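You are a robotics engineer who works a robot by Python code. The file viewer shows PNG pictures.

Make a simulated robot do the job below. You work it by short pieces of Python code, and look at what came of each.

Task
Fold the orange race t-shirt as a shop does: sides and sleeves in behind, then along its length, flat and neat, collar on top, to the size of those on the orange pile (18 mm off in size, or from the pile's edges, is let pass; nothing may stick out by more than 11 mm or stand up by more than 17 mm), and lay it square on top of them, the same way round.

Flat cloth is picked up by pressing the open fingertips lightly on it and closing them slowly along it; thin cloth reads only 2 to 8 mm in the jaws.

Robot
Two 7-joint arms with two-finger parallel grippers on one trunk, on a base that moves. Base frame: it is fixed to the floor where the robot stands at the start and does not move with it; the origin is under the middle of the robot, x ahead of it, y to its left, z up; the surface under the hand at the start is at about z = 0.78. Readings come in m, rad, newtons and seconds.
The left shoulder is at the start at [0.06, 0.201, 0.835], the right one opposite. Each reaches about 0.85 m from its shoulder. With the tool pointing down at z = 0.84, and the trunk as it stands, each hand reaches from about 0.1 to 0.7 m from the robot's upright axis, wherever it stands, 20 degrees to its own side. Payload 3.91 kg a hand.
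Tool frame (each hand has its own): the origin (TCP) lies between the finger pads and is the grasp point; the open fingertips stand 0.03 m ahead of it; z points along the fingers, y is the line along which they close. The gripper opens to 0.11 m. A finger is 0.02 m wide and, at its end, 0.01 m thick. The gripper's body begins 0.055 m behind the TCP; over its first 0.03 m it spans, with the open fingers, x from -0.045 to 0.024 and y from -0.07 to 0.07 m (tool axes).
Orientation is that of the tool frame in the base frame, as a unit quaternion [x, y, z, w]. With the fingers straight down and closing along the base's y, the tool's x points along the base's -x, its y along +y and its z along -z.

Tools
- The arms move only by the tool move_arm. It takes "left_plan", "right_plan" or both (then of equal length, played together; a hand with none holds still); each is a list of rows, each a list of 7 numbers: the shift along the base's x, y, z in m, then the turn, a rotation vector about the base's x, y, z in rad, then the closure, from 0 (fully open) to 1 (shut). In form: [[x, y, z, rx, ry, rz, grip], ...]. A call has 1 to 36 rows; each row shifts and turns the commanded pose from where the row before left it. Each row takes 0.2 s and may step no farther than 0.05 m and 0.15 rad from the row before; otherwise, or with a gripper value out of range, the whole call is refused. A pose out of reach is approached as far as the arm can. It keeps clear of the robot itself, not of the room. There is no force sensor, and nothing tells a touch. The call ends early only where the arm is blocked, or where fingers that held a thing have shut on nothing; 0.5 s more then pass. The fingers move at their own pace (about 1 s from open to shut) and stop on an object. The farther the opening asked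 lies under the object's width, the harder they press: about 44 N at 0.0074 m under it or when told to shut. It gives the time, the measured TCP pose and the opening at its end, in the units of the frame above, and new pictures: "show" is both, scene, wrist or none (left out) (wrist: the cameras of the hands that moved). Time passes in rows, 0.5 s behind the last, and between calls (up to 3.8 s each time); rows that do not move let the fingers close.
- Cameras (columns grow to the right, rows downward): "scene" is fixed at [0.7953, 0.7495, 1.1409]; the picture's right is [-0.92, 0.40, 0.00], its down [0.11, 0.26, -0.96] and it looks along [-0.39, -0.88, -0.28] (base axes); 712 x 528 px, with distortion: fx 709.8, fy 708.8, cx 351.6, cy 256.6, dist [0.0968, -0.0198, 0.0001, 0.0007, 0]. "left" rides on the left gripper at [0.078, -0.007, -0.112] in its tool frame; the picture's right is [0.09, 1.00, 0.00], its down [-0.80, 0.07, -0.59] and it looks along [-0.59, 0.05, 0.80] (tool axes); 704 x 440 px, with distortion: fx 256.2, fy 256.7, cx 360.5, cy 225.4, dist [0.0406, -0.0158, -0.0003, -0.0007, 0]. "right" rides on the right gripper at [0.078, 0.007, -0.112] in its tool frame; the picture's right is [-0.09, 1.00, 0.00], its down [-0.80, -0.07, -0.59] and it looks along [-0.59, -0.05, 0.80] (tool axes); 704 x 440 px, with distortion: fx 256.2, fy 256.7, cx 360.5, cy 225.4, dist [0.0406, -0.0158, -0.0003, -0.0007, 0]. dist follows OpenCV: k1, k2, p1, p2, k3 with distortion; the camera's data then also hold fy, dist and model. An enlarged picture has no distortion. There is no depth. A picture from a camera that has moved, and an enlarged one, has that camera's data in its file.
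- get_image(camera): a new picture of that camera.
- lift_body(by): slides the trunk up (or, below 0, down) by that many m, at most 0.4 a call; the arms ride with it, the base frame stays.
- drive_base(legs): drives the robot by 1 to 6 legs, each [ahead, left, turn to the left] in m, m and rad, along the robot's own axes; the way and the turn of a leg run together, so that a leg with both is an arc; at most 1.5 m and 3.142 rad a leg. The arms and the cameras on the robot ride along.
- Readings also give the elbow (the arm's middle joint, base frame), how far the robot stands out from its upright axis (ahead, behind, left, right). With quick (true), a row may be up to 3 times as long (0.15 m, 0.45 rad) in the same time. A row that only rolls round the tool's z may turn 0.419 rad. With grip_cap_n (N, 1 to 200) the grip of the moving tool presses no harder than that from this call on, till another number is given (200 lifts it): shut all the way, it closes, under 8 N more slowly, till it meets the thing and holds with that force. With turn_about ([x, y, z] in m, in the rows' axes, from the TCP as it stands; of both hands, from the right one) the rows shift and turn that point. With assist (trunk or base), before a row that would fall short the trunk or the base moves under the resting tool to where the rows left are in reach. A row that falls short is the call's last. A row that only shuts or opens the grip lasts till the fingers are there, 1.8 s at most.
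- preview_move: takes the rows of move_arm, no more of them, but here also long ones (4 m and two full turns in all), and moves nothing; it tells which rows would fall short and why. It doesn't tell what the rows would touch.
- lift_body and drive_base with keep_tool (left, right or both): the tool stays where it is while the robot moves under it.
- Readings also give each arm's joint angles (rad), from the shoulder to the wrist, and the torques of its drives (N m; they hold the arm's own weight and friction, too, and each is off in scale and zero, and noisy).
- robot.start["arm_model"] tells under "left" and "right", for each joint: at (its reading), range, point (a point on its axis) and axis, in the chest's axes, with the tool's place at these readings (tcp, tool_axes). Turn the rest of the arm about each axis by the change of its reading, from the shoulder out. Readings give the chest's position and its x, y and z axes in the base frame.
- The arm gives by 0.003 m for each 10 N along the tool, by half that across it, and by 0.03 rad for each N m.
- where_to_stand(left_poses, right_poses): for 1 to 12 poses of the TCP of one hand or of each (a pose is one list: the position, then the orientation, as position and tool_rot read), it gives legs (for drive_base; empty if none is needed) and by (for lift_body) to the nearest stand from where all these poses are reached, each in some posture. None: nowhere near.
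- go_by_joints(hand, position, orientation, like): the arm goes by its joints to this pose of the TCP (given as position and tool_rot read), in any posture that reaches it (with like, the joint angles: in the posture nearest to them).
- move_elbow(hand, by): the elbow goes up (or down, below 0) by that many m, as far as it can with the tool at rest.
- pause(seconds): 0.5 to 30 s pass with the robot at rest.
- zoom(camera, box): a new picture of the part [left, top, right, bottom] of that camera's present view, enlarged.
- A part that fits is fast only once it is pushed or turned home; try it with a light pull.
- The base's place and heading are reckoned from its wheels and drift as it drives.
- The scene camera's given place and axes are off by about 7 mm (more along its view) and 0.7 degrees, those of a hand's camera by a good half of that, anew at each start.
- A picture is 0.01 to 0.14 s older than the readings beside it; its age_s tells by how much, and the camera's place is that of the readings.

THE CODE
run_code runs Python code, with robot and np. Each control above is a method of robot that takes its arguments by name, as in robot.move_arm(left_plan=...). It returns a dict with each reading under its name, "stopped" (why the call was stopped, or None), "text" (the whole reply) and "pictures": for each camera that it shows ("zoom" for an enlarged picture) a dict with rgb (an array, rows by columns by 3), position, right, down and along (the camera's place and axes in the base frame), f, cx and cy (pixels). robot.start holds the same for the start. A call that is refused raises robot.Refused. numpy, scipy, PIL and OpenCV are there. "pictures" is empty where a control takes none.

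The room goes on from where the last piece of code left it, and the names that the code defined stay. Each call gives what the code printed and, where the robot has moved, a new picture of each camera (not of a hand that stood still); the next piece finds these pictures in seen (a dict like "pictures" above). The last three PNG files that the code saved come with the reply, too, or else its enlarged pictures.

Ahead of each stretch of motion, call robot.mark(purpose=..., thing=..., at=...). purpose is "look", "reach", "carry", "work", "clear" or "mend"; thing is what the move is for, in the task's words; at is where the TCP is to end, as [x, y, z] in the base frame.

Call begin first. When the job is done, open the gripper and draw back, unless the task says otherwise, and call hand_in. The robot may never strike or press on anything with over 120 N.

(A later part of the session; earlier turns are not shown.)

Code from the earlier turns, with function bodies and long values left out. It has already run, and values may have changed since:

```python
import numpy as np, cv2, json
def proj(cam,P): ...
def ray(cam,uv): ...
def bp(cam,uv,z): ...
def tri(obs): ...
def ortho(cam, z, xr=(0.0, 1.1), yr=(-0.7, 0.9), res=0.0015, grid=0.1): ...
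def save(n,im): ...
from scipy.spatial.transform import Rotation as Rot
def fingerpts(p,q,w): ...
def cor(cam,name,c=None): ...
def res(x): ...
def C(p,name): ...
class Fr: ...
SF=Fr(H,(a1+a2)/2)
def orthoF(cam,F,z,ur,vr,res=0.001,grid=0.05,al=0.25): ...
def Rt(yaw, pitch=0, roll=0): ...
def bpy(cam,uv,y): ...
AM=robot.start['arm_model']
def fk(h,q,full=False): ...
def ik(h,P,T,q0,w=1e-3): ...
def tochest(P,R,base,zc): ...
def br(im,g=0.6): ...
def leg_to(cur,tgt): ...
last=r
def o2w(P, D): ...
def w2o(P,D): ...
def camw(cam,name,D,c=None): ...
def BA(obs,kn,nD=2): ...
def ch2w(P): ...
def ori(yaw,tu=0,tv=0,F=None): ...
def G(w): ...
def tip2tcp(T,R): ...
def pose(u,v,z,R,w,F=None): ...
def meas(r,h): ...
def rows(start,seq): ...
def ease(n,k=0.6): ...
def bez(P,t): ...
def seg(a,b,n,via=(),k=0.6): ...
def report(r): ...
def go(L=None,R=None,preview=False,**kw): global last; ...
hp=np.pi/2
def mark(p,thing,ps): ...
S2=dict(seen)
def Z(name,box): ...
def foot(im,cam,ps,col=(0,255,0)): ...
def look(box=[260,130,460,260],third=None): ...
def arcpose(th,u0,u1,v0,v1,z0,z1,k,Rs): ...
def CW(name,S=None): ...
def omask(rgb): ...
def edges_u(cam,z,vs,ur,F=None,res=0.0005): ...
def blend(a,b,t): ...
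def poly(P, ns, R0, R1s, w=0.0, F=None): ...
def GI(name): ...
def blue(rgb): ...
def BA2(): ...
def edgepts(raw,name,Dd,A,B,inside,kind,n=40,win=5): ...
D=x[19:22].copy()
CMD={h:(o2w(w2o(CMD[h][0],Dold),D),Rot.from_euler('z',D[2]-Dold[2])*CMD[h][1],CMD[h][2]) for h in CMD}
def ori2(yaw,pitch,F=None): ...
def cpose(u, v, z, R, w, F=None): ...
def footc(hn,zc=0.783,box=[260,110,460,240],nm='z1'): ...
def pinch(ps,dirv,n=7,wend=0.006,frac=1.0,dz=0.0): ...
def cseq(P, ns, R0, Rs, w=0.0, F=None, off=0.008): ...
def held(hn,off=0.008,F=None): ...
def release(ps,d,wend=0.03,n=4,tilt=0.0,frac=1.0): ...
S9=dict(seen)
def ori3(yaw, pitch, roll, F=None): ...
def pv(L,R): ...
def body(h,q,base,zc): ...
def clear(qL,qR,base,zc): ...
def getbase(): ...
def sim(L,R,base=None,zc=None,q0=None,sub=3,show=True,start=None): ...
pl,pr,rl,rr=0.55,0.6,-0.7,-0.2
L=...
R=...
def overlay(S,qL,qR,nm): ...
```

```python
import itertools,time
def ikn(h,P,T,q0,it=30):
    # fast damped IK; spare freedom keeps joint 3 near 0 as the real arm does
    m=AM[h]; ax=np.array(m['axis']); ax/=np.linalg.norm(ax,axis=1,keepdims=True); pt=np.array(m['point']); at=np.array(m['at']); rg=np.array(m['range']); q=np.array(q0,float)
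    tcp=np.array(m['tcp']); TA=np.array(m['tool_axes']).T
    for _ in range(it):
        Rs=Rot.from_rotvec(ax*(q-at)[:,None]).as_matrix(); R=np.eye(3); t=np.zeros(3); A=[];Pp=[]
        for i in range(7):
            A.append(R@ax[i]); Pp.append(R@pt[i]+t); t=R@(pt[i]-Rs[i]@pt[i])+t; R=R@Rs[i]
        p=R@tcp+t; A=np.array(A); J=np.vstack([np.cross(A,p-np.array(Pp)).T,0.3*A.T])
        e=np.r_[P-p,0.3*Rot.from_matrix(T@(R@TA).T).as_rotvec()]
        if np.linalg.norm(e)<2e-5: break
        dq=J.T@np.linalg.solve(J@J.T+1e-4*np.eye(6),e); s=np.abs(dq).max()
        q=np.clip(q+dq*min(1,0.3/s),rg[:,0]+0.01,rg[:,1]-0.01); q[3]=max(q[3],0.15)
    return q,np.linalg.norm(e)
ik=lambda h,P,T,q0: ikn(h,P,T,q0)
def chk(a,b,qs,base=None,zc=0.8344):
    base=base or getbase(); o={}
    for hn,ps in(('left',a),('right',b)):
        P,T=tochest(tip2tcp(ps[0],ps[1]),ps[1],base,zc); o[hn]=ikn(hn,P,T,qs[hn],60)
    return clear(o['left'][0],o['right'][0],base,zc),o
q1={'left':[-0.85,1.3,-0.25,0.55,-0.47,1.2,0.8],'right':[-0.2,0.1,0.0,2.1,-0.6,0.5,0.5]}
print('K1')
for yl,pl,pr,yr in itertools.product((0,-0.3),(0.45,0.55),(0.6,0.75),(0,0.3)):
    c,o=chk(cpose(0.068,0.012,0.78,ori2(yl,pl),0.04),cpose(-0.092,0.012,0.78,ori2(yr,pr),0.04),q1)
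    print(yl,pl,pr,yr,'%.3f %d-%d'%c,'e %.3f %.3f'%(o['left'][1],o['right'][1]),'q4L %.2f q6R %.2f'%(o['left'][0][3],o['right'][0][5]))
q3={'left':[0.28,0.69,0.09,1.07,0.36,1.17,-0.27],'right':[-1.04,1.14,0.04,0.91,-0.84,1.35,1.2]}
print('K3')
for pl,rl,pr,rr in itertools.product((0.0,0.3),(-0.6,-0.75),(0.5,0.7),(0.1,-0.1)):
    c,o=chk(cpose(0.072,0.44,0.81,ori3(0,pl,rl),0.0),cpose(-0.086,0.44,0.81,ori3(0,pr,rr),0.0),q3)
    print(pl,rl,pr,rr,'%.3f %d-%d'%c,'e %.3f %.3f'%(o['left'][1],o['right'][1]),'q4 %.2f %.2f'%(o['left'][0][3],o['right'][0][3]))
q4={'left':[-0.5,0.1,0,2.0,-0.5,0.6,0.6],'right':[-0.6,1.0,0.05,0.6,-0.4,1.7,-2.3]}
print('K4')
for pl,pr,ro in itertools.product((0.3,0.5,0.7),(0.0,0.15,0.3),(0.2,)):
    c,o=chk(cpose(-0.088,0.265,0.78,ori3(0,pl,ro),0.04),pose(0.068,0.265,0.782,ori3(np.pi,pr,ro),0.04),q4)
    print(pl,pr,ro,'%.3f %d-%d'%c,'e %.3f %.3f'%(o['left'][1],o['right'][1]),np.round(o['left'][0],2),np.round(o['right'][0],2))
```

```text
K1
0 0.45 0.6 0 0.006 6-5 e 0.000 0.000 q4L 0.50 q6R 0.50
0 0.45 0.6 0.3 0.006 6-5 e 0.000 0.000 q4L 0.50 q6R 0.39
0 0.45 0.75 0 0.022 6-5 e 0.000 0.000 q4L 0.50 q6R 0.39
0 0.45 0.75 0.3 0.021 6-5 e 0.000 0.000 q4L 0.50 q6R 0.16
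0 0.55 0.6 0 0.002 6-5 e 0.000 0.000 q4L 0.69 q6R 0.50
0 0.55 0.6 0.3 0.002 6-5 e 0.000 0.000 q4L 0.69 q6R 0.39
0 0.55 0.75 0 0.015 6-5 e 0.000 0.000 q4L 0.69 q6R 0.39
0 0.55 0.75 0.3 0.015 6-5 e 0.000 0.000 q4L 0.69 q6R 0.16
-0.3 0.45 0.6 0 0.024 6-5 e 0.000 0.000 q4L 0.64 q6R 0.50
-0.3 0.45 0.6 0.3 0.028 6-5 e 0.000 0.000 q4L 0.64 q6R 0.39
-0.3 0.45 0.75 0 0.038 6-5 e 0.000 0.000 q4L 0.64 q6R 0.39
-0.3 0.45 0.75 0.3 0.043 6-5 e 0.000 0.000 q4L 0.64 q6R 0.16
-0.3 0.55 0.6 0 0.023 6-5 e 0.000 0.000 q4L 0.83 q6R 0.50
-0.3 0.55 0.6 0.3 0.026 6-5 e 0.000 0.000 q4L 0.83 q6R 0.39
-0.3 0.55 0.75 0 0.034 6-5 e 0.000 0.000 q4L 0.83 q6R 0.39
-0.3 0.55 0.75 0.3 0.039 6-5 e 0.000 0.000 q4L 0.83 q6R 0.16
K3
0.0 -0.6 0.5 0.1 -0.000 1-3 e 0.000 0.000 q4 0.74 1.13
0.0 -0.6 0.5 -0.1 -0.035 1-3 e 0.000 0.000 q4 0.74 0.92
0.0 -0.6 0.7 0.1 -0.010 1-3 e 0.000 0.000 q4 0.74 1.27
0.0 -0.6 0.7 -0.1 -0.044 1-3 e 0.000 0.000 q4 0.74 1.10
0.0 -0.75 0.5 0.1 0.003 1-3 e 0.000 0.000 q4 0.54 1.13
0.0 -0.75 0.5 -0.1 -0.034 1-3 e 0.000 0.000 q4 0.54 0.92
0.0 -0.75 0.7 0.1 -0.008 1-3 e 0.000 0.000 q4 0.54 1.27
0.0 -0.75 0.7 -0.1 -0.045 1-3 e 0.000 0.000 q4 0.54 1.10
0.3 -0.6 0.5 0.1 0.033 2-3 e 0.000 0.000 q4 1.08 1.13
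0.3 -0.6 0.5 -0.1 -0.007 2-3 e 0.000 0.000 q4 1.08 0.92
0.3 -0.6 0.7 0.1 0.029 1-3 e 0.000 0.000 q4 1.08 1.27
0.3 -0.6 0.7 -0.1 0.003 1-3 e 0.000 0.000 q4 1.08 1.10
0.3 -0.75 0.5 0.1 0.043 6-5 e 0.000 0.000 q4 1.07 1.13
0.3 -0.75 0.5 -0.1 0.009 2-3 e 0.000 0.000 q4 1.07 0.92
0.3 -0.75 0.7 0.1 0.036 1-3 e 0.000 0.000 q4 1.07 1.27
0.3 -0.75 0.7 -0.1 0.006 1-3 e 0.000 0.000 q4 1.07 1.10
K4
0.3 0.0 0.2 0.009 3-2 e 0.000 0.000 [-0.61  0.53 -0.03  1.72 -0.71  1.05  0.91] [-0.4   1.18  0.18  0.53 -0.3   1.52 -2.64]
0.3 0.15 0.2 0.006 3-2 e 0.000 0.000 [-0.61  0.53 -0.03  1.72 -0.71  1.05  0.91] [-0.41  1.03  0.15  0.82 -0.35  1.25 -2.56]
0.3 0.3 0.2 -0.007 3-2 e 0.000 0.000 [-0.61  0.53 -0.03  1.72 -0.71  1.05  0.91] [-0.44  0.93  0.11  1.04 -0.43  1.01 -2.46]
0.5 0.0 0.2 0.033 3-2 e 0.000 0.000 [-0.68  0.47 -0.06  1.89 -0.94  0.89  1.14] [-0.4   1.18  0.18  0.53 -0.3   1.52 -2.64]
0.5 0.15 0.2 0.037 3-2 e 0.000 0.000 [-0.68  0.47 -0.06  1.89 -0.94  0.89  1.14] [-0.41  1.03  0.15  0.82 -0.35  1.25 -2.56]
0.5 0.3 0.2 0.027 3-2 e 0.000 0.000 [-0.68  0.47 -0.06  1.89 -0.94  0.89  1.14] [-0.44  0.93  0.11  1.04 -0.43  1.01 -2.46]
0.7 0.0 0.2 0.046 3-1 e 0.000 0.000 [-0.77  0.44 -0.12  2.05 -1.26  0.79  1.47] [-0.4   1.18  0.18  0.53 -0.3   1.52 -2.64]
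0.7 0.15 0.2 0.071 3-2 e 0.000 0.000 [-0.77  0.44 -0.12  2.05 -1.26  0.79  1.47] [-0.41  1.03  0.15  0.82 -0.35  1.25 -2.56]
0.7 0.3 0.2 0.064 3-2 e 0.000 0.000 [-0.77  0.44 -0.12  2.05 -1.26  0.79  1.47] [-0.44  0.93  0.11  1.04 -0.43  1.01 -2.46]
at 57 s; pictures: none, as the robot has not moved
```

```python
def mkbase(u,v,a=0): p=SF.w(u,v,0); return [p[0],p[1],SF.a+a]
def seed(hn,ps,base,zc):
    # elbow-up posture with the elbow in the upright plane through shoulder and wrist
    P,T=tochest(tip2tcp(ps[0],ps[1]),ps[1],base,zc); best=None
    s=1 if hn=='left' else -1; Wp=P-T[:,2]*0.205; Sh=np.array([0.059,0.201*s,0]); d=Wp-Sh; b=np.arctan2(d[1],d[0])
    n=np.cross(d,[0,0,1.]); n/=np.linalg.norm(n); rg=np.array(AM[hn]['range'])
    for q7 in(-2.3,0,2.3):
        q,e=ikn(hn,P,T,[b*s-0.1,0.9,0,1.0,-0.35,1.2,q7],40)
        if e<1e-3 and(best is None or abs(q[6])+abs(q[4])<abs(best[0][6])+abs(best[0][4])) and q[5]>0: best=(q,e)
    return best or (q,e)
def chk2(a,b,base,zc):
    o={'left':seed('left',a,base,zc),'right':seed('right',b,base,zc)}
    c=clear(o['left'][0],o['right'][0],base,zc)
    return '%.3f %d-%d'%c+' e %.3f %.3f q4 %.2f %.2f q7 %.1f %.1f'%(o['left'][1],o['right'][1],o['left'][0][3],o['right'][0][3],o['left'][0][6],o['right'][0][6])
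for zc in(1.04,1.14):
  for ub,vb in((-0.575,0.2),(-0.575,0.1),(-0.50,0.2),(-0.50,0.1),(-0.50,0.0)):
    if zc<1.1 and ub>-0.56: continue
    B=mkbase(ub,vb); print('zc',zc,ub,vb)
    print('  K1 Rfar',chk2(pose(-0.09,0.02,0.782,ori3(0,0.2,0.1),.04),pose(0.07,0.02,0.782,ori3(np.pi,0.1,0.1),.04),B,zc))
    print('  K1 Lfar',chk2(pose(0.07,0.02,0.782,ori3(-np.pi,0.15,0.1),.04),pose(-0.09,0.02,0.782,ori3(0,0.2,0.1),.04),B,zc))
    print('  K3 Rfar',chk2(pose(-0.09,0.44,0.81,ori3(0,0.3,-0.3),.04),pose(0.07,0.44,0.81,ori3(np.pi,0.3,0.0),.04),B,zc))
    print('  K3 Lfar',chk2(pose(0.07,0.44,0.81,ori3(0,0.0,-0.5),.04),pose(-0.09,0.44,0.81,ori3(0,0.4,-0.1),.04),B,zc))
    print('  K4 Rfar',chk2(pose(-0.09,0.265,0.782,ori3(0,0.2,0.2),.04),pose(0.07,0.265,0.782,ori3(np.pi,0.1,0.2),.04),B,zc))
```

```text
zc 1.04 -0.575 0.2
  K1 Rfar -0.001 2-1 e 0.000 0.001 q4 1.10 1.05 q7 0.9 3.0
  K1 Lfar 0.025 2-5 e 0.287 0.000 q4 0.15 1.89 q7 3.0 -0.3
  K3 Rfar 0.040 7-5 e 0.000 0.289 q4 1.92 0.15 q7 -0.1 3.0
  K3 Lfar 0.015 1-3 e 0.000 0.000 q4 0.74 0.99 q7 -0.2 1.1
  K4 Rfar 0.019 3-2 e 0.000 0.000 q4 1.73 0.75 q7 0.3 -2.6
zc 1.04 -0.575 0.1
  K1 Rfar 0.016 3-2 e 0.000 0.000 q4 1.45 0.99 q7 0.4 -2.8
  K1 Lfar 0.005 2-3 e 0.000 0.000 q4 0.50 1.84 q7 -2.5 -0.1
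  K3 Rfar 0.092 7-3 e 0.000 0.489 q4 1.77 0.15 q7 -0.4 3.0
  K3 Lfar -0.015 1-3 e 0.000 0.082 q4 0.38 0.15 q7 -0.4 1.0
  K4 Rfar -0.008 3-2 e 0.000 0.183 q4 1.86 0.18 q7 0.1 3.0
zc 1.14 -0.575 0.2
  K1 Rfar 0.012 2-1 e 0.000 0.000 q4 1.01 0.96 q7 1.0 3.0
  K1 Lfar 0.032 5-7 e 0.321 0.000 q4 0.15 1.81 q7 3.0 -0.4
  K3 Rfar 0.049 7-5 e 0.000 0.311 q4 1.86 0.15 q7 -0.1 3.0
  K3 Lfar 0.032 0-2 e 0.000 0.000 q4 0.63 0.92 q7 -0.3 1.2
  K4 Rfar 0.015 2-1 e 0.000 0.000 q4 1.65 0.63 q7 0.2 -2.7
zc 1.14 -0.575 0.1
  K1 Rfar 0.029 3-2 e 0.000 0.000 q4 1.37 0.90 q7 0.4 -2.8
  K1 Lfar 0.007 2-3 e 0.000 0.000 q4 0.31 1.77 q7 -2.5 -0.2
  K3 Rfar 0.095 5-5 e 0.000 0.553 q4 1.71 0.15 q7 -0.4 3.0
  K3 Lfar -0.016 1-3 e 0.026 0.132 q4 0.15 0.15 q7 -0.4 1.0
  K4 Rfar 0.014 3-2 e 0.000 0.190 q4 1.78 0.15 q7 -0.0 3.0
zc 1.14 -0.5 0.2
  K1 Rfar 0.012 2-0 e 0.000 0.000 q4 1.28 1.37 q7 1.1 3.0
  K1 Lfar 0.019 2-2 e 0.000 0.000 q4 0.40 2.08 q7 -2.3 1.2
  K3 Rfar 0.051 5-5 e 0.000 0.000 q4 2.11 0.45 q7 0.8 -2.2
  K3 Lfar 0.028 0-2 e 0.000 0.000 q4 1.14 1.16 q7 -0.3 1.3
  K4 Rfar 0.037 2-1 e 0.000 0.000 q4 1.90 1.12 q7 0.2 -2.5
zc 1.14 -0.5 0.1
  K1 Rfar 0.057 2-0 e 0.000 0.000 q4 1.62 1.32 q7 1.1 -2.6
  K1 Lfar -0.001 1-2 e 0.000 0.000 q4 0.94 2.02 q7 -2.3 1.6
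  K3 Rfar 0.096 7-5 e 0.000 0.365 q4 1.94 0.15 q7 -0.4 3.0
  K3 Lfar 0.024 0-2 e 0.000 0.000 q4 0.91 0.48 q7 -0.4 1.3
  K4 Rfar 0.043 2-2 e 0.000 0.000 q4 2.04 0.81 q7 2.1 -2.4
zc 1.14 -0.5 0.0
  K1 Rfar 0.039 2-1 e 0.000 0.000 q4 1.86 1.17 q7 0.2 -2.5
  K1 Lfar 0.031 1-2 e 0.000 0.000 q4 1.22 1.87 q7 -2.4 0.0
  K3 Rfar 0.131 5-5 e 0.000 0.572 q4 1.69 0.15 q7 -0.7 3.0
  K3 Lfar 0.065 1-3 e 0.000 0.469 q4 0.46 0.15 q7 -0.6 0.2
  K4 Rfar 0.040 3-2 e 0.000 0.233 q4 2.07 0.15 q7 1.9 3.0
at 57 s; pictures: none, as the robot has not moved
```

```python
zc=1.134
for ub,vb in itertools.product((-0.50,-0.46,-0.42),(0.10,0.15)):
    B=mkbase(ub,vb); print('zc',zc,ub,vb)
    print('  K1',chk2(pose(-0.09,0.02,0.782,ori3(0,0.15,0.1),.04),pose(0.07,0.02,0.782,ori3(np.pi,0.0,0.1),.04),B,zc))
    print('  K2',chk2(pose(-0.09,0.24,0.99,ori3(0,0.15,0.0),.04),pose(0.07,0.24,0.99,ori3(np.pi,0.0,0.0),.04),B,zc))
    print('  K3',chk2(pose(-0.09,0.44,0.81,ori3(0,0.2,-0.1),.04),pose(0.07,0.44,0.81,ori3(np.pi,0.25,0.0),.04),B,zc))
    print('  K4',chk2(pose(-0.09,0.265,0.782,ori3(0,0.1,0.2),.04),pose(0.07,0.265,0.782,ori3(np.pi,0.0,0.2),.04),B,zc))
    print('  K5',chk2(pose(-0.09,0.33,1.02,ori3(0,0.1,0.1),.04),pose(0.07,0.33,1.02,ori3(np.pi,0.0,0.1),.04),B,zc))
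```

```text
zc 1.134 -0.5 0.1
  K1 0.060 3-2 e 0.000 0.000 q4 1.59 1.21 q7 1.0 -2.7
  K2 0.030 3-2 e 0.000 0.000 q4 2.07 0.59 q7 0.2 -2.5
  K3 0.087 5-5 e 0.000 0.373 q4 1.98 0.15 q7 -0.1 3.0
  K4 0.033 2-2 e 0.000 0.000 q4 1.97 0.66 q7 0.0 -2.5
  K5 0.035 5-2 e 0.000 0.248 q4 2.01 0.15 q7 0.2 3.0
zc 1.134 -0.5 0.15
  K1 0.058 3-2 e 0.000 0.000 q4 1.44 1.25 q7 1.0 -2.8
  K2 0.030 3-2 e 0.000 0.000 q4 2.02 0.82 q7 0.3 -2.5
  K3 0.056 7-5 e 0.000 0.303 q4 2.05 0.15 q7 0.1 3.0
  K4 0.033 2-1 e 0.000 0.000 q4 1.92 0.86 q7 0.1 -2.6
  K5 0.019 3-2 e 0.000 0.000 q4 2.00 0.42 q7 0.3 -2.5
zc 1.134 -0.46 0.1
  K1 0.060 2-0 e 0.000 0.000 q4 1.70 1.41 q7 1.1 -2.6
  K2 0.044 3-2 e 0.000 0.000 q4 2.20 0.87 q7 0.3 -2.4
  K3 0.072 7-5 e 0.000 0.342 q4 2.10 0.15 q7 -0.1 3.0
  K4 0.036 2-1 e 0.000 0.000 q4 2.10 0.92 q7 0.1 -2.4
  K5 0.033 3-2 e 0.000 0.000 q4 2.15 0.43 q7 0.3 -2.4
zc 1.134 -0.46 0.15
  K1 0.052 2-0 e 0.000 0.000 q4 1.55 1.44 q7 1.1 -2.7
  K2 0.044 3-2 e 0.000 0.000 q4 2.15 1.06 q7 0.3 -2.4
  K3 0.026 5-5 e 0.000 0.305 q4 2.18 0.16 q7 0.9 3.0
  K4 0.036 2-1 e 0.000 0.000 q4 2.04 1.09 q7 0.2 -2.5
  K5 0.034 3-2 e 0.000 0.000 q4 2.14 0.76 q7 0.4 -2.4
zc 1.134 -0.42 0.1
  K1 0.046 2-0 e 0.000 0.000 q4 1.80 1.58 q7 1.2 -2.6
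  K2 0.056 3-2 e 0.000 0.000 q4 2.33 1.08 q7 0.4 -2.3
  K3 0.054 5-5 e 0.000 0.326 q4 2.21 0.15 q7 1.1 3.0
  K4 0.052 2-2 e 0.000 0.000 q4 2.22 1.12 q7 2.2 -2.4
  K5 0.045 3-2 e 0.000 0.000 q4 2.27 0.74 q7 0.5 -2.3
zc 1.134 -0.42 0.15
  K1 0.040 2-0 e 0.000 0.000 q4 1.65 1.61 q7 1.2 -2.6
  K2 0.056 3-2 e 0.000 0.000 q4 2.27 1.24 q7 0.4 -2.3
  K3 0.039 2-2 e 0.000 0.000 q4 2.29 0.56 q7 0.6 -2.1
  K4 0.020 1-1 e 0.000 0.000 q4 2.16 1.27 q7 0.2 -2.4
  K5 0.046 3-2 e 0.000 0.000 q4 2.26 0.98 q7 0.5 -2.3
at 57 s; pictures: none, as the robot has not moved
```

```python
K1R=pose(0.07,0.012,0.80,ori3(np.pi,0.0,0.1),.04)
mark('reach','hem of the orange race t-shirt',K1R)
r=robot.drive_base(legs=[[-0.032,0.0,0.0]]); last=r; print(r['text'])
print(SF.l([*getbase()[:2],0]),getbase()[2]-SF.a)
cr=GI('right'); cl=GI('left')
print(edges_u(cr,0.786,[0.01,0.03,0.05],(-0.15,0.2)),edges_u(camw(S9['right'],'right',D),0.786,[0.01,0.03,0.05],(-0.15,0.2)))
print(edges_u(cl,0.786,[0.1,0.2,0.3,0.45],(-0.15,-0.05)),edges_u(camw(S9['left'],'left',D),0.786,[0.1,0.2,0.3,0.45],(-0.15,-0.05)))
```

```text
time_s: 58.1
left_position: [0.6269, 0.2769, 0.9112]
left_tool_rot: [0.173, 0.984, -0.009, 0.049]
left_width: 0.0345
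left_joint angles: [-0.579, 0.314, -0.202, 1.529, -0.307, 1.349, 0.443]
left_joint torques: [-3.28, -8.28, 2.15, -6.1, -0.08, -0.22, 0.1]
left_elbow: [0.387, 0.503, 1.156]
right_position: [0.5882, -0.0378, 0.8856]
right_tool_rot: [-0.422, 0.907, 0.0, 0.003]
right_width: 0.0333
right_joint angles: [-0.201, 0.511, 0.04, 1.253, -0.358, 1.464, -0.93]
right_joint torques: [-5.39, -12.08, 2.28, -6.01, 0.0, -0.08, 0.0]
right_elbow: [0.276, -0.019, 1.123]
trunk travel left (down, up): [-0.279, 0.311]
robot x, y, heading: [0.1589, 0.3119, -0.348]
stands out: [0.58, 0.29, 0.33, 0.34]
chest position: [0.1613, 0.3109, 0.8344]
chest axes: [[0.9397, -0.342, -0.0017], [0.342, 0.9397, 0.0001], [0.0016, -0.0007, 1.0]]
[-0.5839  0.2002  0.    ] 0.002830087243162638
[(0.01, [(-0.107, '+'), (0.0855, '-')]), (0.03, [(-0.107, '+'), (-0.0205, '-'), (-0.015, '+'), (0.0855, '-')]), (0.05, [(-0.107, '+'), (-0.021, '-'), (0.0195, '+'), (0.0865, '-')])] [(0.01, [(-0.1075, '+'), (0.0855, '-')]), (0.03, [(-0.107, '+'), (0.012, '-'), (0.0165, '+'), (0.085, '-')]), (0.05, [(-0.107, '+'), (0.011, '-'), (0.051, '+'), (0.086, '-')])]
[(0.1, [(-0.1065, '+')]), (0.2, [(-0.1055, '+')]), (0.3, [(-0.102, '+'), (-0.069, '-'), (-0.065, '+'), (-0.062, '-'), (-0.0565, '+')]), (0.45, [(-0.095, '+')])] [(0.1, [(-0.1065, '+')]), (0.2, [(-0.105, '+')]), (0.3, [(-0.1015, '+')]), (0.45, [(-0.0945, '+')])]
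at 58 s; pictures: scene, right, left
```

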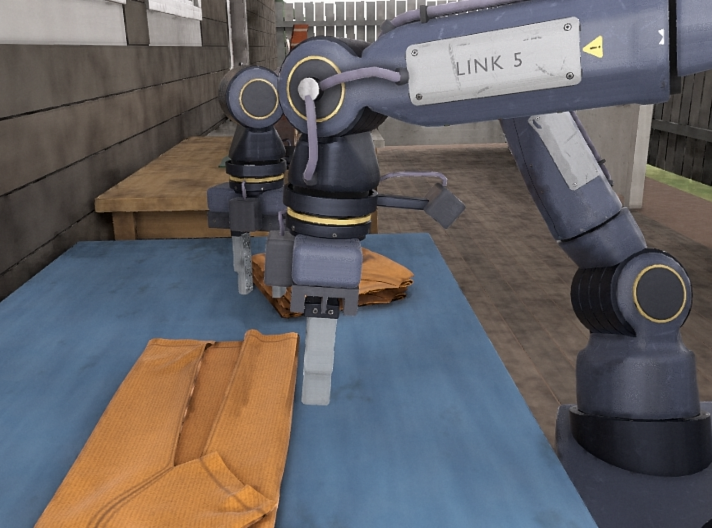

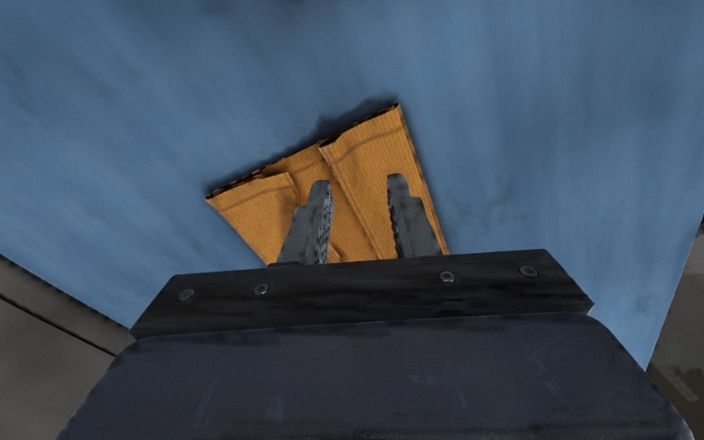

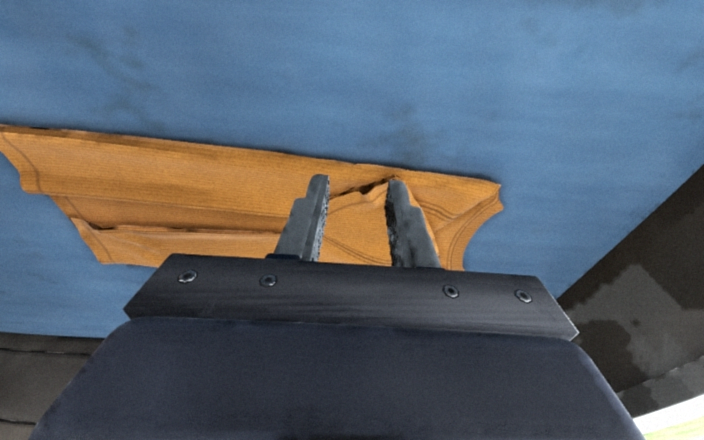

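```python
r=robot.lift_body(by=0.30,keep_tool='both'); last=r; print(r['text'])
CMD={h:meas(last,h) for h in('left','right')}; report(r)
c=Z('scene',[440,60,712,528]); save('z1',br(c['rgb'])); hc=c
```

```text
time_s: 63.1
left_position: [0.6266, 0.2765, 0.9106]
left_tool_rot: [0.173, 0.984, -0.009, 0.049]
left_width: 0.0345
left_joint angles: [-0.394, 0.805, -0.283, 1.913, -0.382, 0.438, 0.527]
left_joint torques: [-4.62, -13.44, 1.27, -3.24, -0.03, -0.07, 0.09]
left_elbow: [0.494, 0.396, 1.385]
right_position: [0.5882, -0.0381, 0.8847]
right_tool_rot: [-0.422, 0.907, 0.0, 0.003]
right_width: 0.0333
right_joint angles: [-0.047, 0.927, -0.059, 1.566, -0.471, 0.703, -0.84]
right_joint torques: [-6.24, -15.87, 2.04, -3.56, 0.03, 0.09, -0.03]
right_elbow: [0.382, -0.045, 1.328]
trunk travel left (down, up): [-0.579, 0.011]
robot x, y, heading: [0.1589, 0.3119, -0.348]
stands out: [0.58, 0.29, 0.29, 0.32]
chest position: [0.1624, 0.3104, 1.1327]
chest axes: [[0.9397, -0.342, -0.0024], [0.342, 0.9397, 0.0002], [0.0022, -0.001, 1.0]]
left tip [-0.1323  0.3283  0.8807] err [0. 0. 0.] rot err 0.000 w 0.0345 q [-0.394, 0.805, -0.283, 1.913, -0.382, 0.438, 0.527] tau [-4.62, -13.44, 1.27, -3.24, -0.03, -0.07, 0.09]
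right tip [-0.0627  0.0199  0.8547] err [0. 0. 0.] rot err 0.000 w 0.0333 q [-0.047, 0.927, -0.059, 1.566, -0.471, 0.703, -0.84] tau [-6.24, -15.87, 2.04, -3.56, 0.03, 0.09, -0.03]
stopped None chest [0.1624, 0.3104, 1.1327] t 63.1
at 63 s; pictures: scene, z1.png
```

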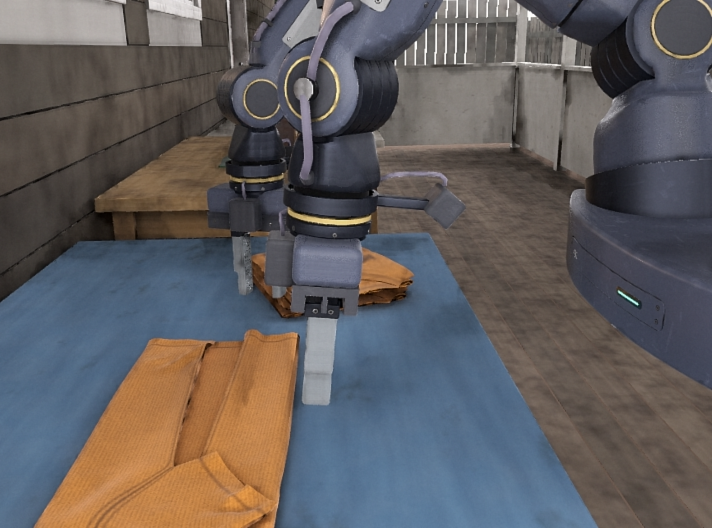

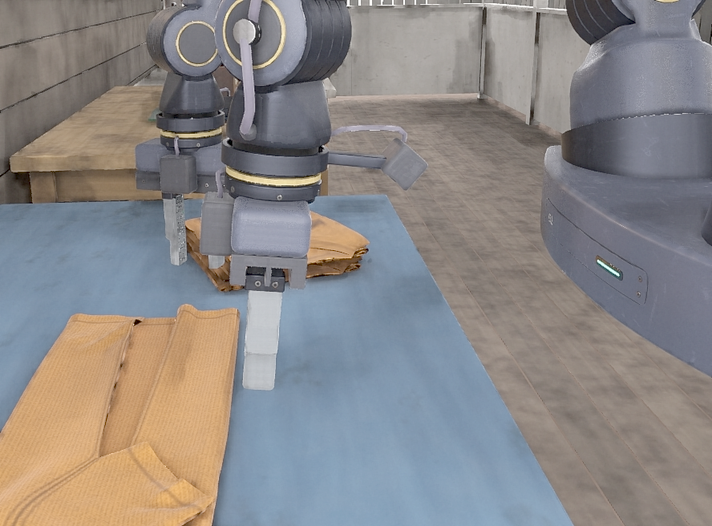

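```python
S10=dict(seen)
def shift(ps,d): return (ps[0]+d,ps[1],ps[2])
def turnpose(c,ang,half,Rl,Rr,z,F=None):
    # both hands about centre c=(u,v), turned by ang; left starts near, right far
    Rz=Rot.from_euler('z',ang); C0=SF.w(c[0],c[1],z); d=Rz.apply(SF.u)*half
    return (C0-d,Rz*Rl,0.0),(C0+d,Rz*Rr,0.0)
for ub,vb in((-0.52,0.2),(-0.49,0.19),(-0.46,0.17)):
    B=mkbase(ub,vb); d=np.r_[np.array(B[:2])-getbase()[:2],0]; st={h:shift(CMD[h],d) for h in CMD}
    L=[pose(-0.10,0.2,0.86,ori3(0,0.1,0.05),.04),pose(-0.09,0.02,0.80,ori3(0,0.05,0.1),.04),pose(-0.09,0.13,0.89,ori3(0,0.05,0.0),.04),pose(-0.09,0.24,0.99,ori3(0,0.1,0.0),.04),pose(-0.09,0.34,0.9,ori3(0,0.2,-0.1),.04),pose(-0.09,0.44,0.81,ori3(0,0.3,-0.2),.04),pose(-0.09,0.35,0.87,ori3(0,0.2,0),.04),pose(-0.09,0.265,0.782,ori3(0,0.1,0.2),.04),pose(-0.09,0.28,1.02,ori3(0,0.1,0.1),.04)]
    R=[pose(0.07,0.0,0.84,ori3(2.4,0.0,0.05),.04),pose(0.07,0.02,0.80,ori3(np.pi,0.0,0.1),.04),pose(0.07,0.13,0.89,ori3(np.pi,0.0,0.0),.04),pose(0.07,0.24,0.99,ori3(np.pi,0.05,0.0),.04),pose(0.07,0.34,0.9,ori3(np.pi,0.15,0.05),.04),pose(0.07,0.44,0.81,ori3(np.pi,0.3,0.1),.04),pose(0.07,0.35,0.87,ori3(np.pi,0.15,0.15),.04),pose(0.07,0.265,0.782,ori3(np.pi,0.0,0.2),.04),pose(0.07,0.28,1.02,ori3(np.pi,0.0,0.1),.04)]
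    for a,cv in((-40,0.24),(-80,0.2),(-120,0.15),(-157,0.1)):
        l,r_=turnpose((-0.05,cv),np.radians(a),0.08,ori3(0,0.0,0.0),ori3(np.pi,0.0,0.0),1.02); L.append(l);R.append(r_)
    print(ub,vb); sim(L,R,base=B,zc=1.133,start=st,sub=5)
```

```text
-0.52 0.2
1 clr 0.152 5-5 err 0.000 0.000 [-0.73  1.02 -0.3   1.81 -0.31  0.47  0.82] [ 0.2   1.11  0.27  1.21 -0.69  0.94 -2.03]
2 clr 0.022 3-2 err 0.000 0.000 [-0.87  1.48 -0.19  1.12 -0.2   0.85  0.97] [ 0.28  1.22  0.41  1.18 -0.83  0.92 -2.71]
3 clr 0.023 3-2 err 0.000 0.000 [-0.75  1.04 -0.19  1.61 -0.23  0.68  0.82] [-0.02  1.16  0.4   1.14 -0.81  1.12 -2.48]
4 clr 0.025 3-2 err 0.000 0.000 [-0.68  0.64 -0.26  1.84 -0.3   0.76  0.67] [-0.27  1.16  0.45  0.94 -0.77  1.33 -2.37]
5 clr 0.033 3-2 err 0.000 0.000 [-0.34  0.67 -0.29  2.09 -0.38  0.25  0.46] [-0.4   1.4   0.41  0.82 -0.84  1.11 -2.23]
6 clr 0.051 5-5 err 0.000 0.000 [ 0.26  0.81 -0.12  2.08 -0.56 -0.09  0.22] [-0.58  1.75  0.36  0.47 -0.91  0.96 -2.13]
7 clr 0.052 5-5 err 0.000 0.000 [-0.49  0.81 -0.46  2.08 -0.28  0.17  0.43] [-0.35  1.43  0.43  0.87 -0.84  0.98 -2.22]
8 clr 0.047 3-2 err 0.000 0.000 [-0.75  1.27 -0.49  1.77 -0.15  0.35  0.67] [-0.1   1.52  0.47  0.88 -0.8   0.94 -2.46]
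9 clr 0.027 3-2 err 0.000 0.000 [-0.88  0.61 -0.54  1.84 -0.2   0.86  0.52] [-0.31  1.21  0.53  0.77 -0.72  1.43 -2.41]
10 clr 0.038 3-2 err 0.000 0.000 [-0.64  0.51 -0.32  1.87 -0.22  0.92 -0.2 ] [-0.21  0.91  0.4   1.27 -0.65  1.27 -1.67]
11 clr 0.041 5-5 err 0.000 0.000 [-0.48  0.61 -0.14  1.68 -0.29  1.   -0.86] [-0.18  0.68  0.26  1.57 -0.55  1.11 -1.06]
12 clr 0.041 5-5 err 0.000 0.000 [-0.41  0.81  0.04  1.38 -0.38  1.14 -1.45] [-0.23  0.5   0.11  1.82 -0.46  1.   -0.44]
13 clr 0.042 5-5 err 0.000 0.000 [-0.46  1.06  0.19  1.02 -0.48  1.31 -1.99] [-0.33  0.41 -0.03  1.95 -0.4   0.94  0.17]
-0.49 0.19
1 clr 0.152 5-5 err 0.000 0.000 [-0.78  0.99 -0.32  1.93 -0.31  0.4   0.86] [ 0.19  1.05  0.25  1.36 -0.71  0.86 -1.96]
2 clr 0.034 3-2 err 0.000 0.000 [-0.92  1.43 -0.2   1.27 -0.19  0.77  1.01] [ 0.29  1.17  0.39  1.33 -0.87  0.85 -2.62]
3 clr 0.035 3-2 err 0.000 0.000 [-0.79  1.   -0.21  1.74 -0.23  0.61  0.85] [-0.02  1.11  0.4   1.28 -0.83  1.06 -2.39]
4 clr 0.035 3-2 err 0.000 0.000 [-0.72  0.58 -0.29  1.96 -0.31  0.72  0.7 ] [-0.28  1.1   0.46  1.08 -0.77  1.28 -2.28]
5 clr 0.043 3-2 err 0.000 0.000 [-0.37  0.62 -0.33  2.2  -0.41  0.18  0.48] [-0.42  1.36  0.41  0.96 -0.86  1.07 -2.13]
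6 clr 0.051 5-5 err 0.000 0.000 [ 0.27  0.79 -0.18  2.17 -0.65 -0.17  0.26] [-0.6   1.69  0.34  0.64 -0.95  0.91 -2.  ]
7 clr 0.052 5-5 err 0.000 0.000 [-0.52  0.78 -0.5   2.19 -0.28  0.09  0.42] [-0.37  1.39  0.42  1.   -0.87  0.93 -2.12]
8 clr 0.057 5-5 err 0.000 0.000 [-0.8   1.26 -0.51  1.89 -0.11  0.26  0.66] [-0.11  1.48  0.46  1.04 -0.84  0.87 -2.35]
9 clr 0.041 3-2 err 0.000 0.000 [-0.97  0.55 -0.62  1.95 -0.2   0.83  0.53] [-0.3   1.15  0.55  0.93 -0.72  1.36 -2.32]
10 clr 0.045 5-5 err 0.000 0.000 [-0.72  0.44 -0.4   1.98 -0.21  0.88 -0.21] [-0.23  0.86  0.4   1.38 -0.65  1.22 -1.59]
11 clr 0.041 5-5 err 0.000 0.000 [-0.55  0.54 -0.22  1.81 -0.26  0.95 -0.87] [-0.21  0.63  0.26  1.68 -0.54  1.07 -0.99]
12 clr 0.041 5-5 err 0.000 0.000 [-0.47  0.73 -0.03  1.52 -0.34  1.07 -1.46] [-0.27  0.45  0.12  1.92 -0.46  0.97 -0.37]
13 clr 0.042 5-5 err 0.000 0.000 [-0.49  0.96  0.14  1.19 -0.43  1.23 -1.97] [-0.37  0.36 -0.01  2.04 -0.41  0.91  0.24]
-0.46 0.17
1 clr 0.152 5-5 err 0.000 0.000 [-0.82  0.96 -0.36  2.06 -0.32  0.31  0.88] [ 0.16  1.    0.23  1.5  -0.74  0.79 -1.86]
2 clr 0.045 3-2 err 0.000 0.000 [-0.96  1.37 -0.21  1.44 -0.18  0.67  1.04] [ 0.26  1.13  0.37  1.47 -0.91  0.78 -2.51]
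3 clr 0.046 3-2 err 0.000 0.000 [-0.82  0.94 -0.23  1.88 -0.23  0.53  0.87] [-0.06  1.08  0.4   1.4  -0.84  1.01 -2.29]
4 clr 0.045 3-2 err 0.000 0.000 [-0.76  0.5  -0.33  2.08 -0.33  0.68  0.71] [-0.32  1.08  0.47  1.17 -0.78  1.24 -2.19]
5 clr 0.052 3-2 err 0.000 0.000 [-0.35  0.57 -0.38  2.31 -0.45  0.12  0.46] [-0.47  1.34  0.4   1.03 -0.88  1.04 -2.03]
6 clr 0.051 5-5 err 0.000 0.000 [ 0.34  0.76 -0.22  2.23 -0.75 -0.23  0.26] [-0.65  1.68  0.34  0.7  -0.96  0.9  -1.91]
7 clr 0.052 5-5 err 0.000 0.000 [-0.51  0.74 -0.55  2.3  -0.28  0.01  0.36] [-0.42  1.37  0.42  1.08 -0.89  0.9  -2.02]
8 clr 0.057 5-5 err 0.000 0.000 [-0.83  1.25 -0.53  2.02 -0.05  0.15  0.61] [-0.15  1.45  0.44  1.14 -0.87  0.81 -2.24]
9 clr 0.051 3-2 err 0.000 0.000 [-1.08  0.48 -0.74  2.07 -0.19  0.79  0.51] [-0.33  1.12  0.56  1.03 -0.72  1.32 -2.23]
10 clr 0.045 5-5 err 0.000 0.000 [-0.83  0.36 -0.53  2.1  -0.2   0.85 -0.24] [-0.28  0.83  0.41  1.47 -0.64  1.19 -1.51]
11 clr 0.041 5-5 err 0.000 0.000 [-0.64  0.46 -0.35  1.93 -0.23  0.9  -0.92] [-0.27  0.61  0.27  1.76 -0.54  1.04 -0.91]
12 clr 0.041 5-5 err 0.000 0.000 [-0.54  0.64 -0.15  1.67 -0.27  1.   -1.51] [-0.34  0.42  0.12  2.   -0.46  0.94 -0.28]
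13 clr 0.042 5-5 err 0.000 0.000 [-0.54  0.85  0.04  1.37 -0.35  1.13 -1.99] [-0.45  0.33  0.    2.12 -0.41  0.9   0.34]
at 63 s; pictures: none, as the robot has not moved
```

```python
mark('reach','hem of the orange race t-shirt',K1R)
r=robot.drive_base(legs=[[0.082,-0.005,0.0]]); last=r
CMD={h:meas(last,h) for h in('left','right')}; report(r); print(SF.l([*getbase()[:2],0]),getbase()[2]-SF.a)
cr=GI('right'); cl=GI('left')
save('z1',orthoF(cr,SF,0.785,(-0.15,0.15),(-0.1,0.1),res=0.0005,grid=0.02,al=0.15))
save('z2',orthoF(cl,SF,0.787,(-0.15,0.15),(-0.02,0.55),res=0.0006,grid=0.02,al=0.15))
print(edges_u(cr,0.786,[0.01,0.03],(-0.15,0.2))); print(edges_u(cl,0.786,[0.1,0.15,0.2,0.45,0.47],(-0.15,0.15)))
```

```text
left tip [-0.0504  0.323   0.8808] err [0. 0. 0.] rot err 0.000 w 0.0345 q [-0.394, 0.803, -0.283, 1.913, -0.382, 0.44, 0.527] tau [-4.72, -13.49, 1.37, -2.8, -0.02, -0.16, 0.15]
right tip [0.0186 0.0144 0.8548] err [0. 0. 0.] rot err 0.000 w 0.0333 q [-0.047, 0.927, -0.059, 1.566, -0.471, 0.705, -0.84] tau [-6.15, -15.79, 2.18, -3.34, 0.0, -0.05, 0.01]
stopped None chest [0.2375, 0.2778, 1.1327] t 64.5
[-0.501   0.1954  0.    ] 0.0012496068991611486
[(0.01, [(-0.108, '+'), (0.0855, '-')]), (0.03, [(-0.1075, '+'), (0.055, '-'), (0.074, '+'), (0.085, '-')])]
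[(0.1, [(-0.105, '+'), (0.0895, '-')]), (0.15, [(-0.1045, '+'), (0.0915, '-')]), (0.2, [(-0.104, '+'), (0.0915, '-')]), (0.45, [(-0.0935, '+'), (0.0885, '-')]), (0.47, [(-0.0915, '+'), (0.0865, '-')])]
at 64 s; pictures: scene, right, left, z1.png, z2.png
```

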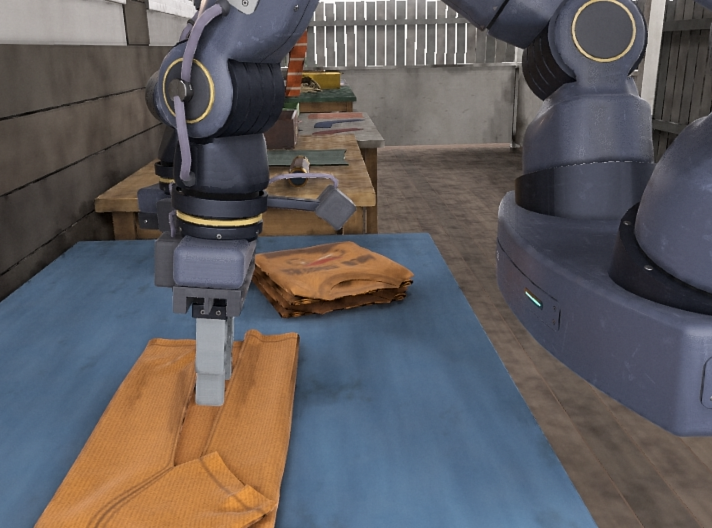

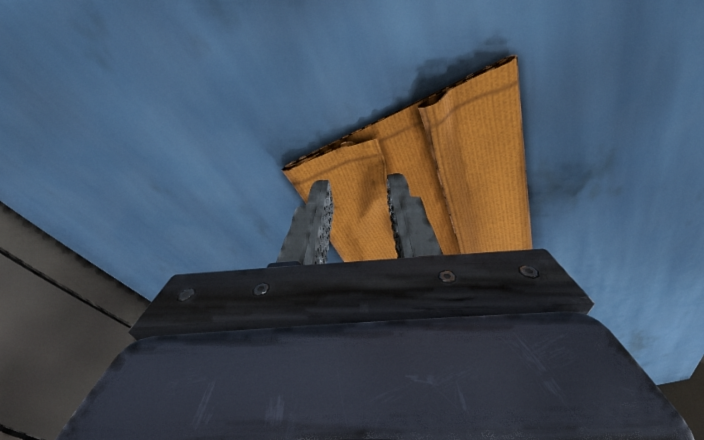

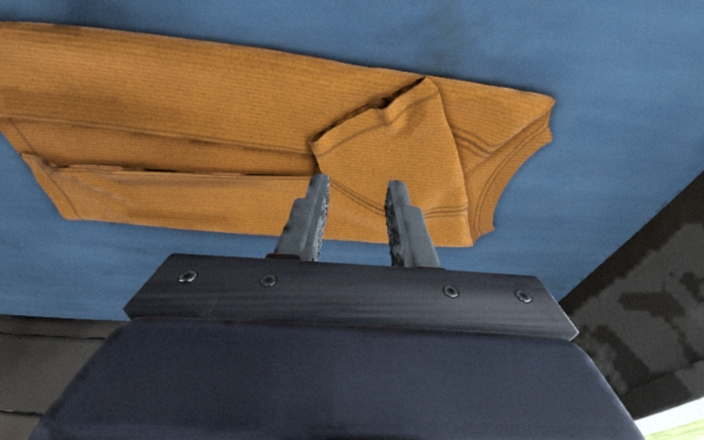

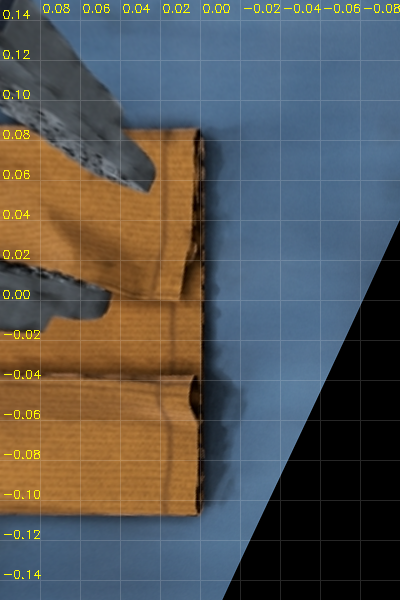

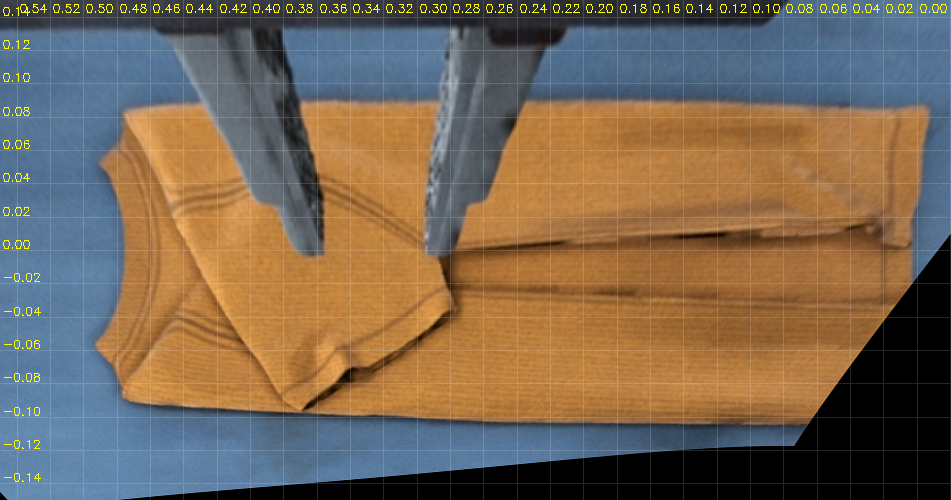

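```python
S11=dict(seen)
def ipose(u,v,z,R,w,sgn=1,F=None):
    # (u,v,z) is the pad edge of the inner finger, which is on the sgn*v side
    F=F or SF; y=R.apply([0,1,0]); y=y*np.sign(y@F.v)*sgn
    return (F.w(u,v,z)-y*w/2,R,w)
uL,uR=-0.089,0.067
Lh=ipose(uL,0.032,0.803,ori3(0,0.05,0.115),0.036); Rh=ipose(uR,0.032,0.803,ori3(np.pi,0.0,0.115),0.036)
La=seg(CMD['left'],Lh,16,via=[SF.w(-0.11,0.06,0.88)],k=0.4); Ra=seg(CMD['right'],Rh,16,via=[SF.w(0.075,0.012,0.86)],k=0.4)
print(pv(La,Ra)); q,wc=sim(La,Ra,sub=1,show=False); print(wc,q)
mark('reach','hem corners of the orange race t-shirt',Rh)
r=go(La,Ra)
print(clear(np.array(r['left_joint angles']),np.array(r['right_joint angles']),getbase(),1.133))
x1=footc('left',0.781,box=[260,110,460,240]); x2=footc('right',0.781,nm='z2')
```

```text
every row is in reach
0.02631143039029342 {'left': array([-0.9104,  1.4689, -0.1895,  1.1693, -0.1971,  0.8415,  1.0032]), 'right': array([ 0.3168,  1.1741,  0.4099,  1.296 , -0.8484,  0.8674, -2.6769])}
left_plan 16 max step 0.029 0.009
right_plan 16 max step 0.006 0.144
left tip [-0.0895  0.0136  0.8014] err [-0.0005 -0.0006  0.0005] rot err 0.006 w 0.0345 q [-0.916, 1.463, -0.199, 1.176, -0.185, 0.838, 0.991] tau [-4.2, -19.61, 0.4, -4.25, -0.1, -0.06, 0.14]
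right tip [0.066  0.0142 0.8007] err [-0.001   0.0001 -0.0002] rot err 0.006 w 0.0363 q [0.312, 1.169, 0.407, 1.299, -0.843, 0.871, -2.676] tau [-7.11, -17.39, 4.12, -2.53, 0.06, -0.18, 0.0]
stopped None chest [0.2365, 0.2768, 1.1327] t 68.1
(np.float64(0.026198507975594768), 3, 2)
at 68 s; pictures: scene, right, left, z1.png, z2.png
```

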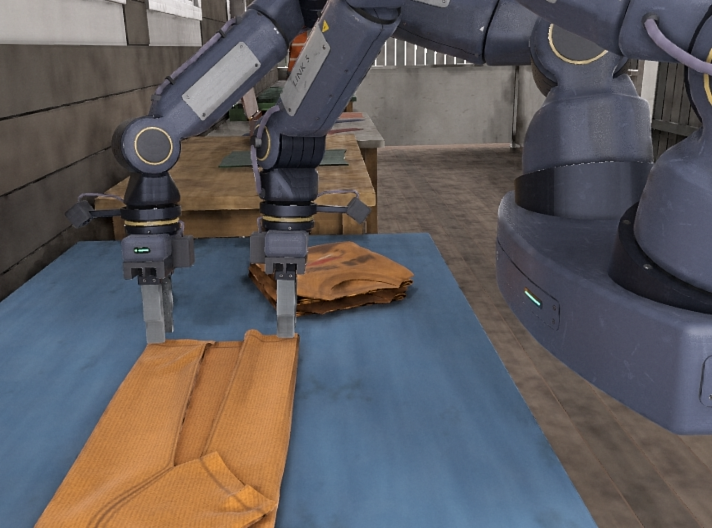

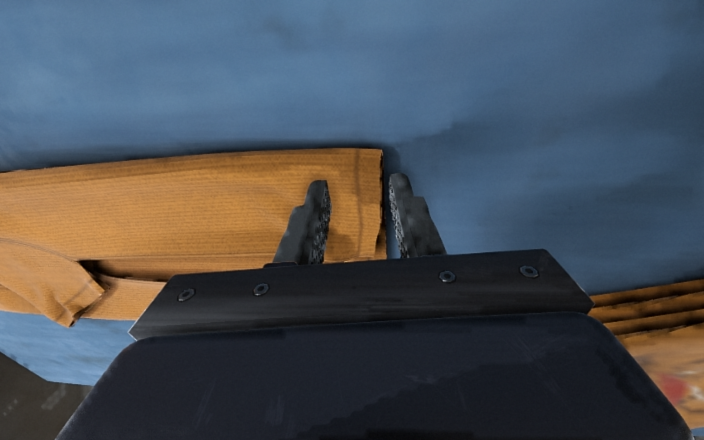

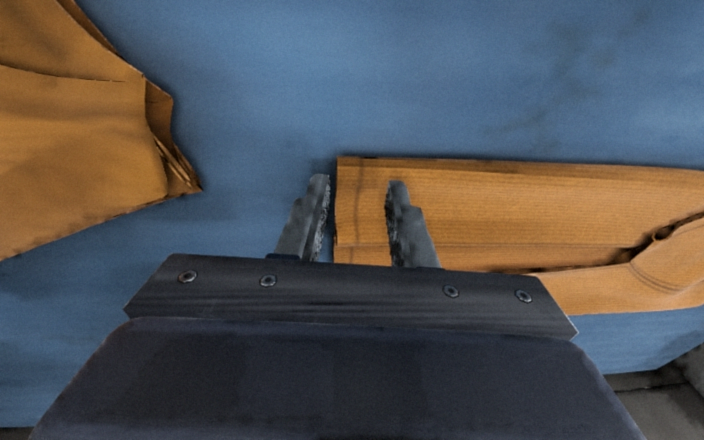

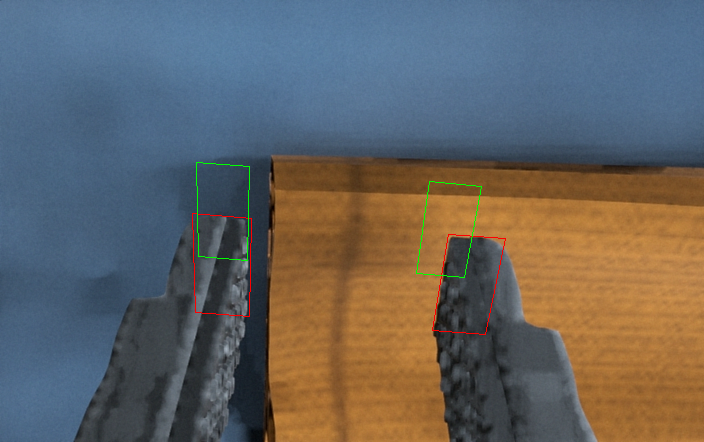

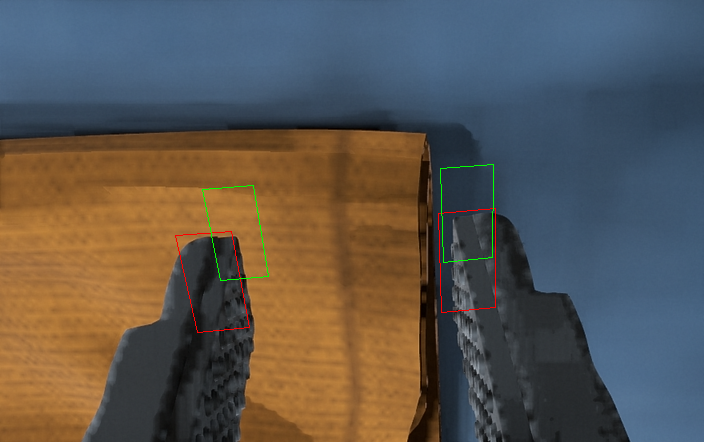

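```python
L1=ipose(uL+0.001,0.0335,0.7828,ori3(0,0.02,0.115),0.036); R1=ipose(uR+0.001,0.032,0.7828,ori3(np.pi,0.0,0.115),0.036)
r=go(seg(CMD['left'],L1,4,k=1),seg(CMD['right'],R1,4,k=1))
def tipz(hn):
    T,R,w=meas(last,hn); y=R.apply([0,1,0]); y*=np.sign(y@SF.v); return 'inner pad edge z %.4f, outer heel z %.4f'%((T+y*w/2)[2],(T-y*(w/2+0.009))[2])
print(tipz('left'),tipz('right'))
x1,x2,x3=look(box=[260,110,460,240],third=[120,300,320,400])
```

```text
left_plan 4 max step 0.007 0.010
right_plan 4 max step 0.007 0.000
left tip [-0.0888  0.0142  0.7834] err [-0.0008 -0.0014  0.0027] rot err 0.001 w 0.0345 q [-0.888, 1.511, -0.188, 1.127, -0.176, 0.85, 0.977] tau [-3.49, -16.92, 0.92, -3.79, 0.06, -0.02, 0.06]
right tip [0.0677 0.0131 0.7832] err [-0.0003 -0.001   0.0025] rot err 0.006 w 0.0363 q [0.314, 1.21, 0.393, 1.271, -0.855, 0.85, -2.679] tau [-6.42, -14.53, 2.97, -2.69, 0.0, -0.26, -0.07]
stopped None chest [0.2358, 0.2773, 1.133] t 69.3
inner pad edge z 0.7854, outer heel z 0.7804 inner pad edge z 0.7852, outer heel z 0.7802
at 69 s; pictures: scene, right, left, z1.png, z2.png, z3.png
```

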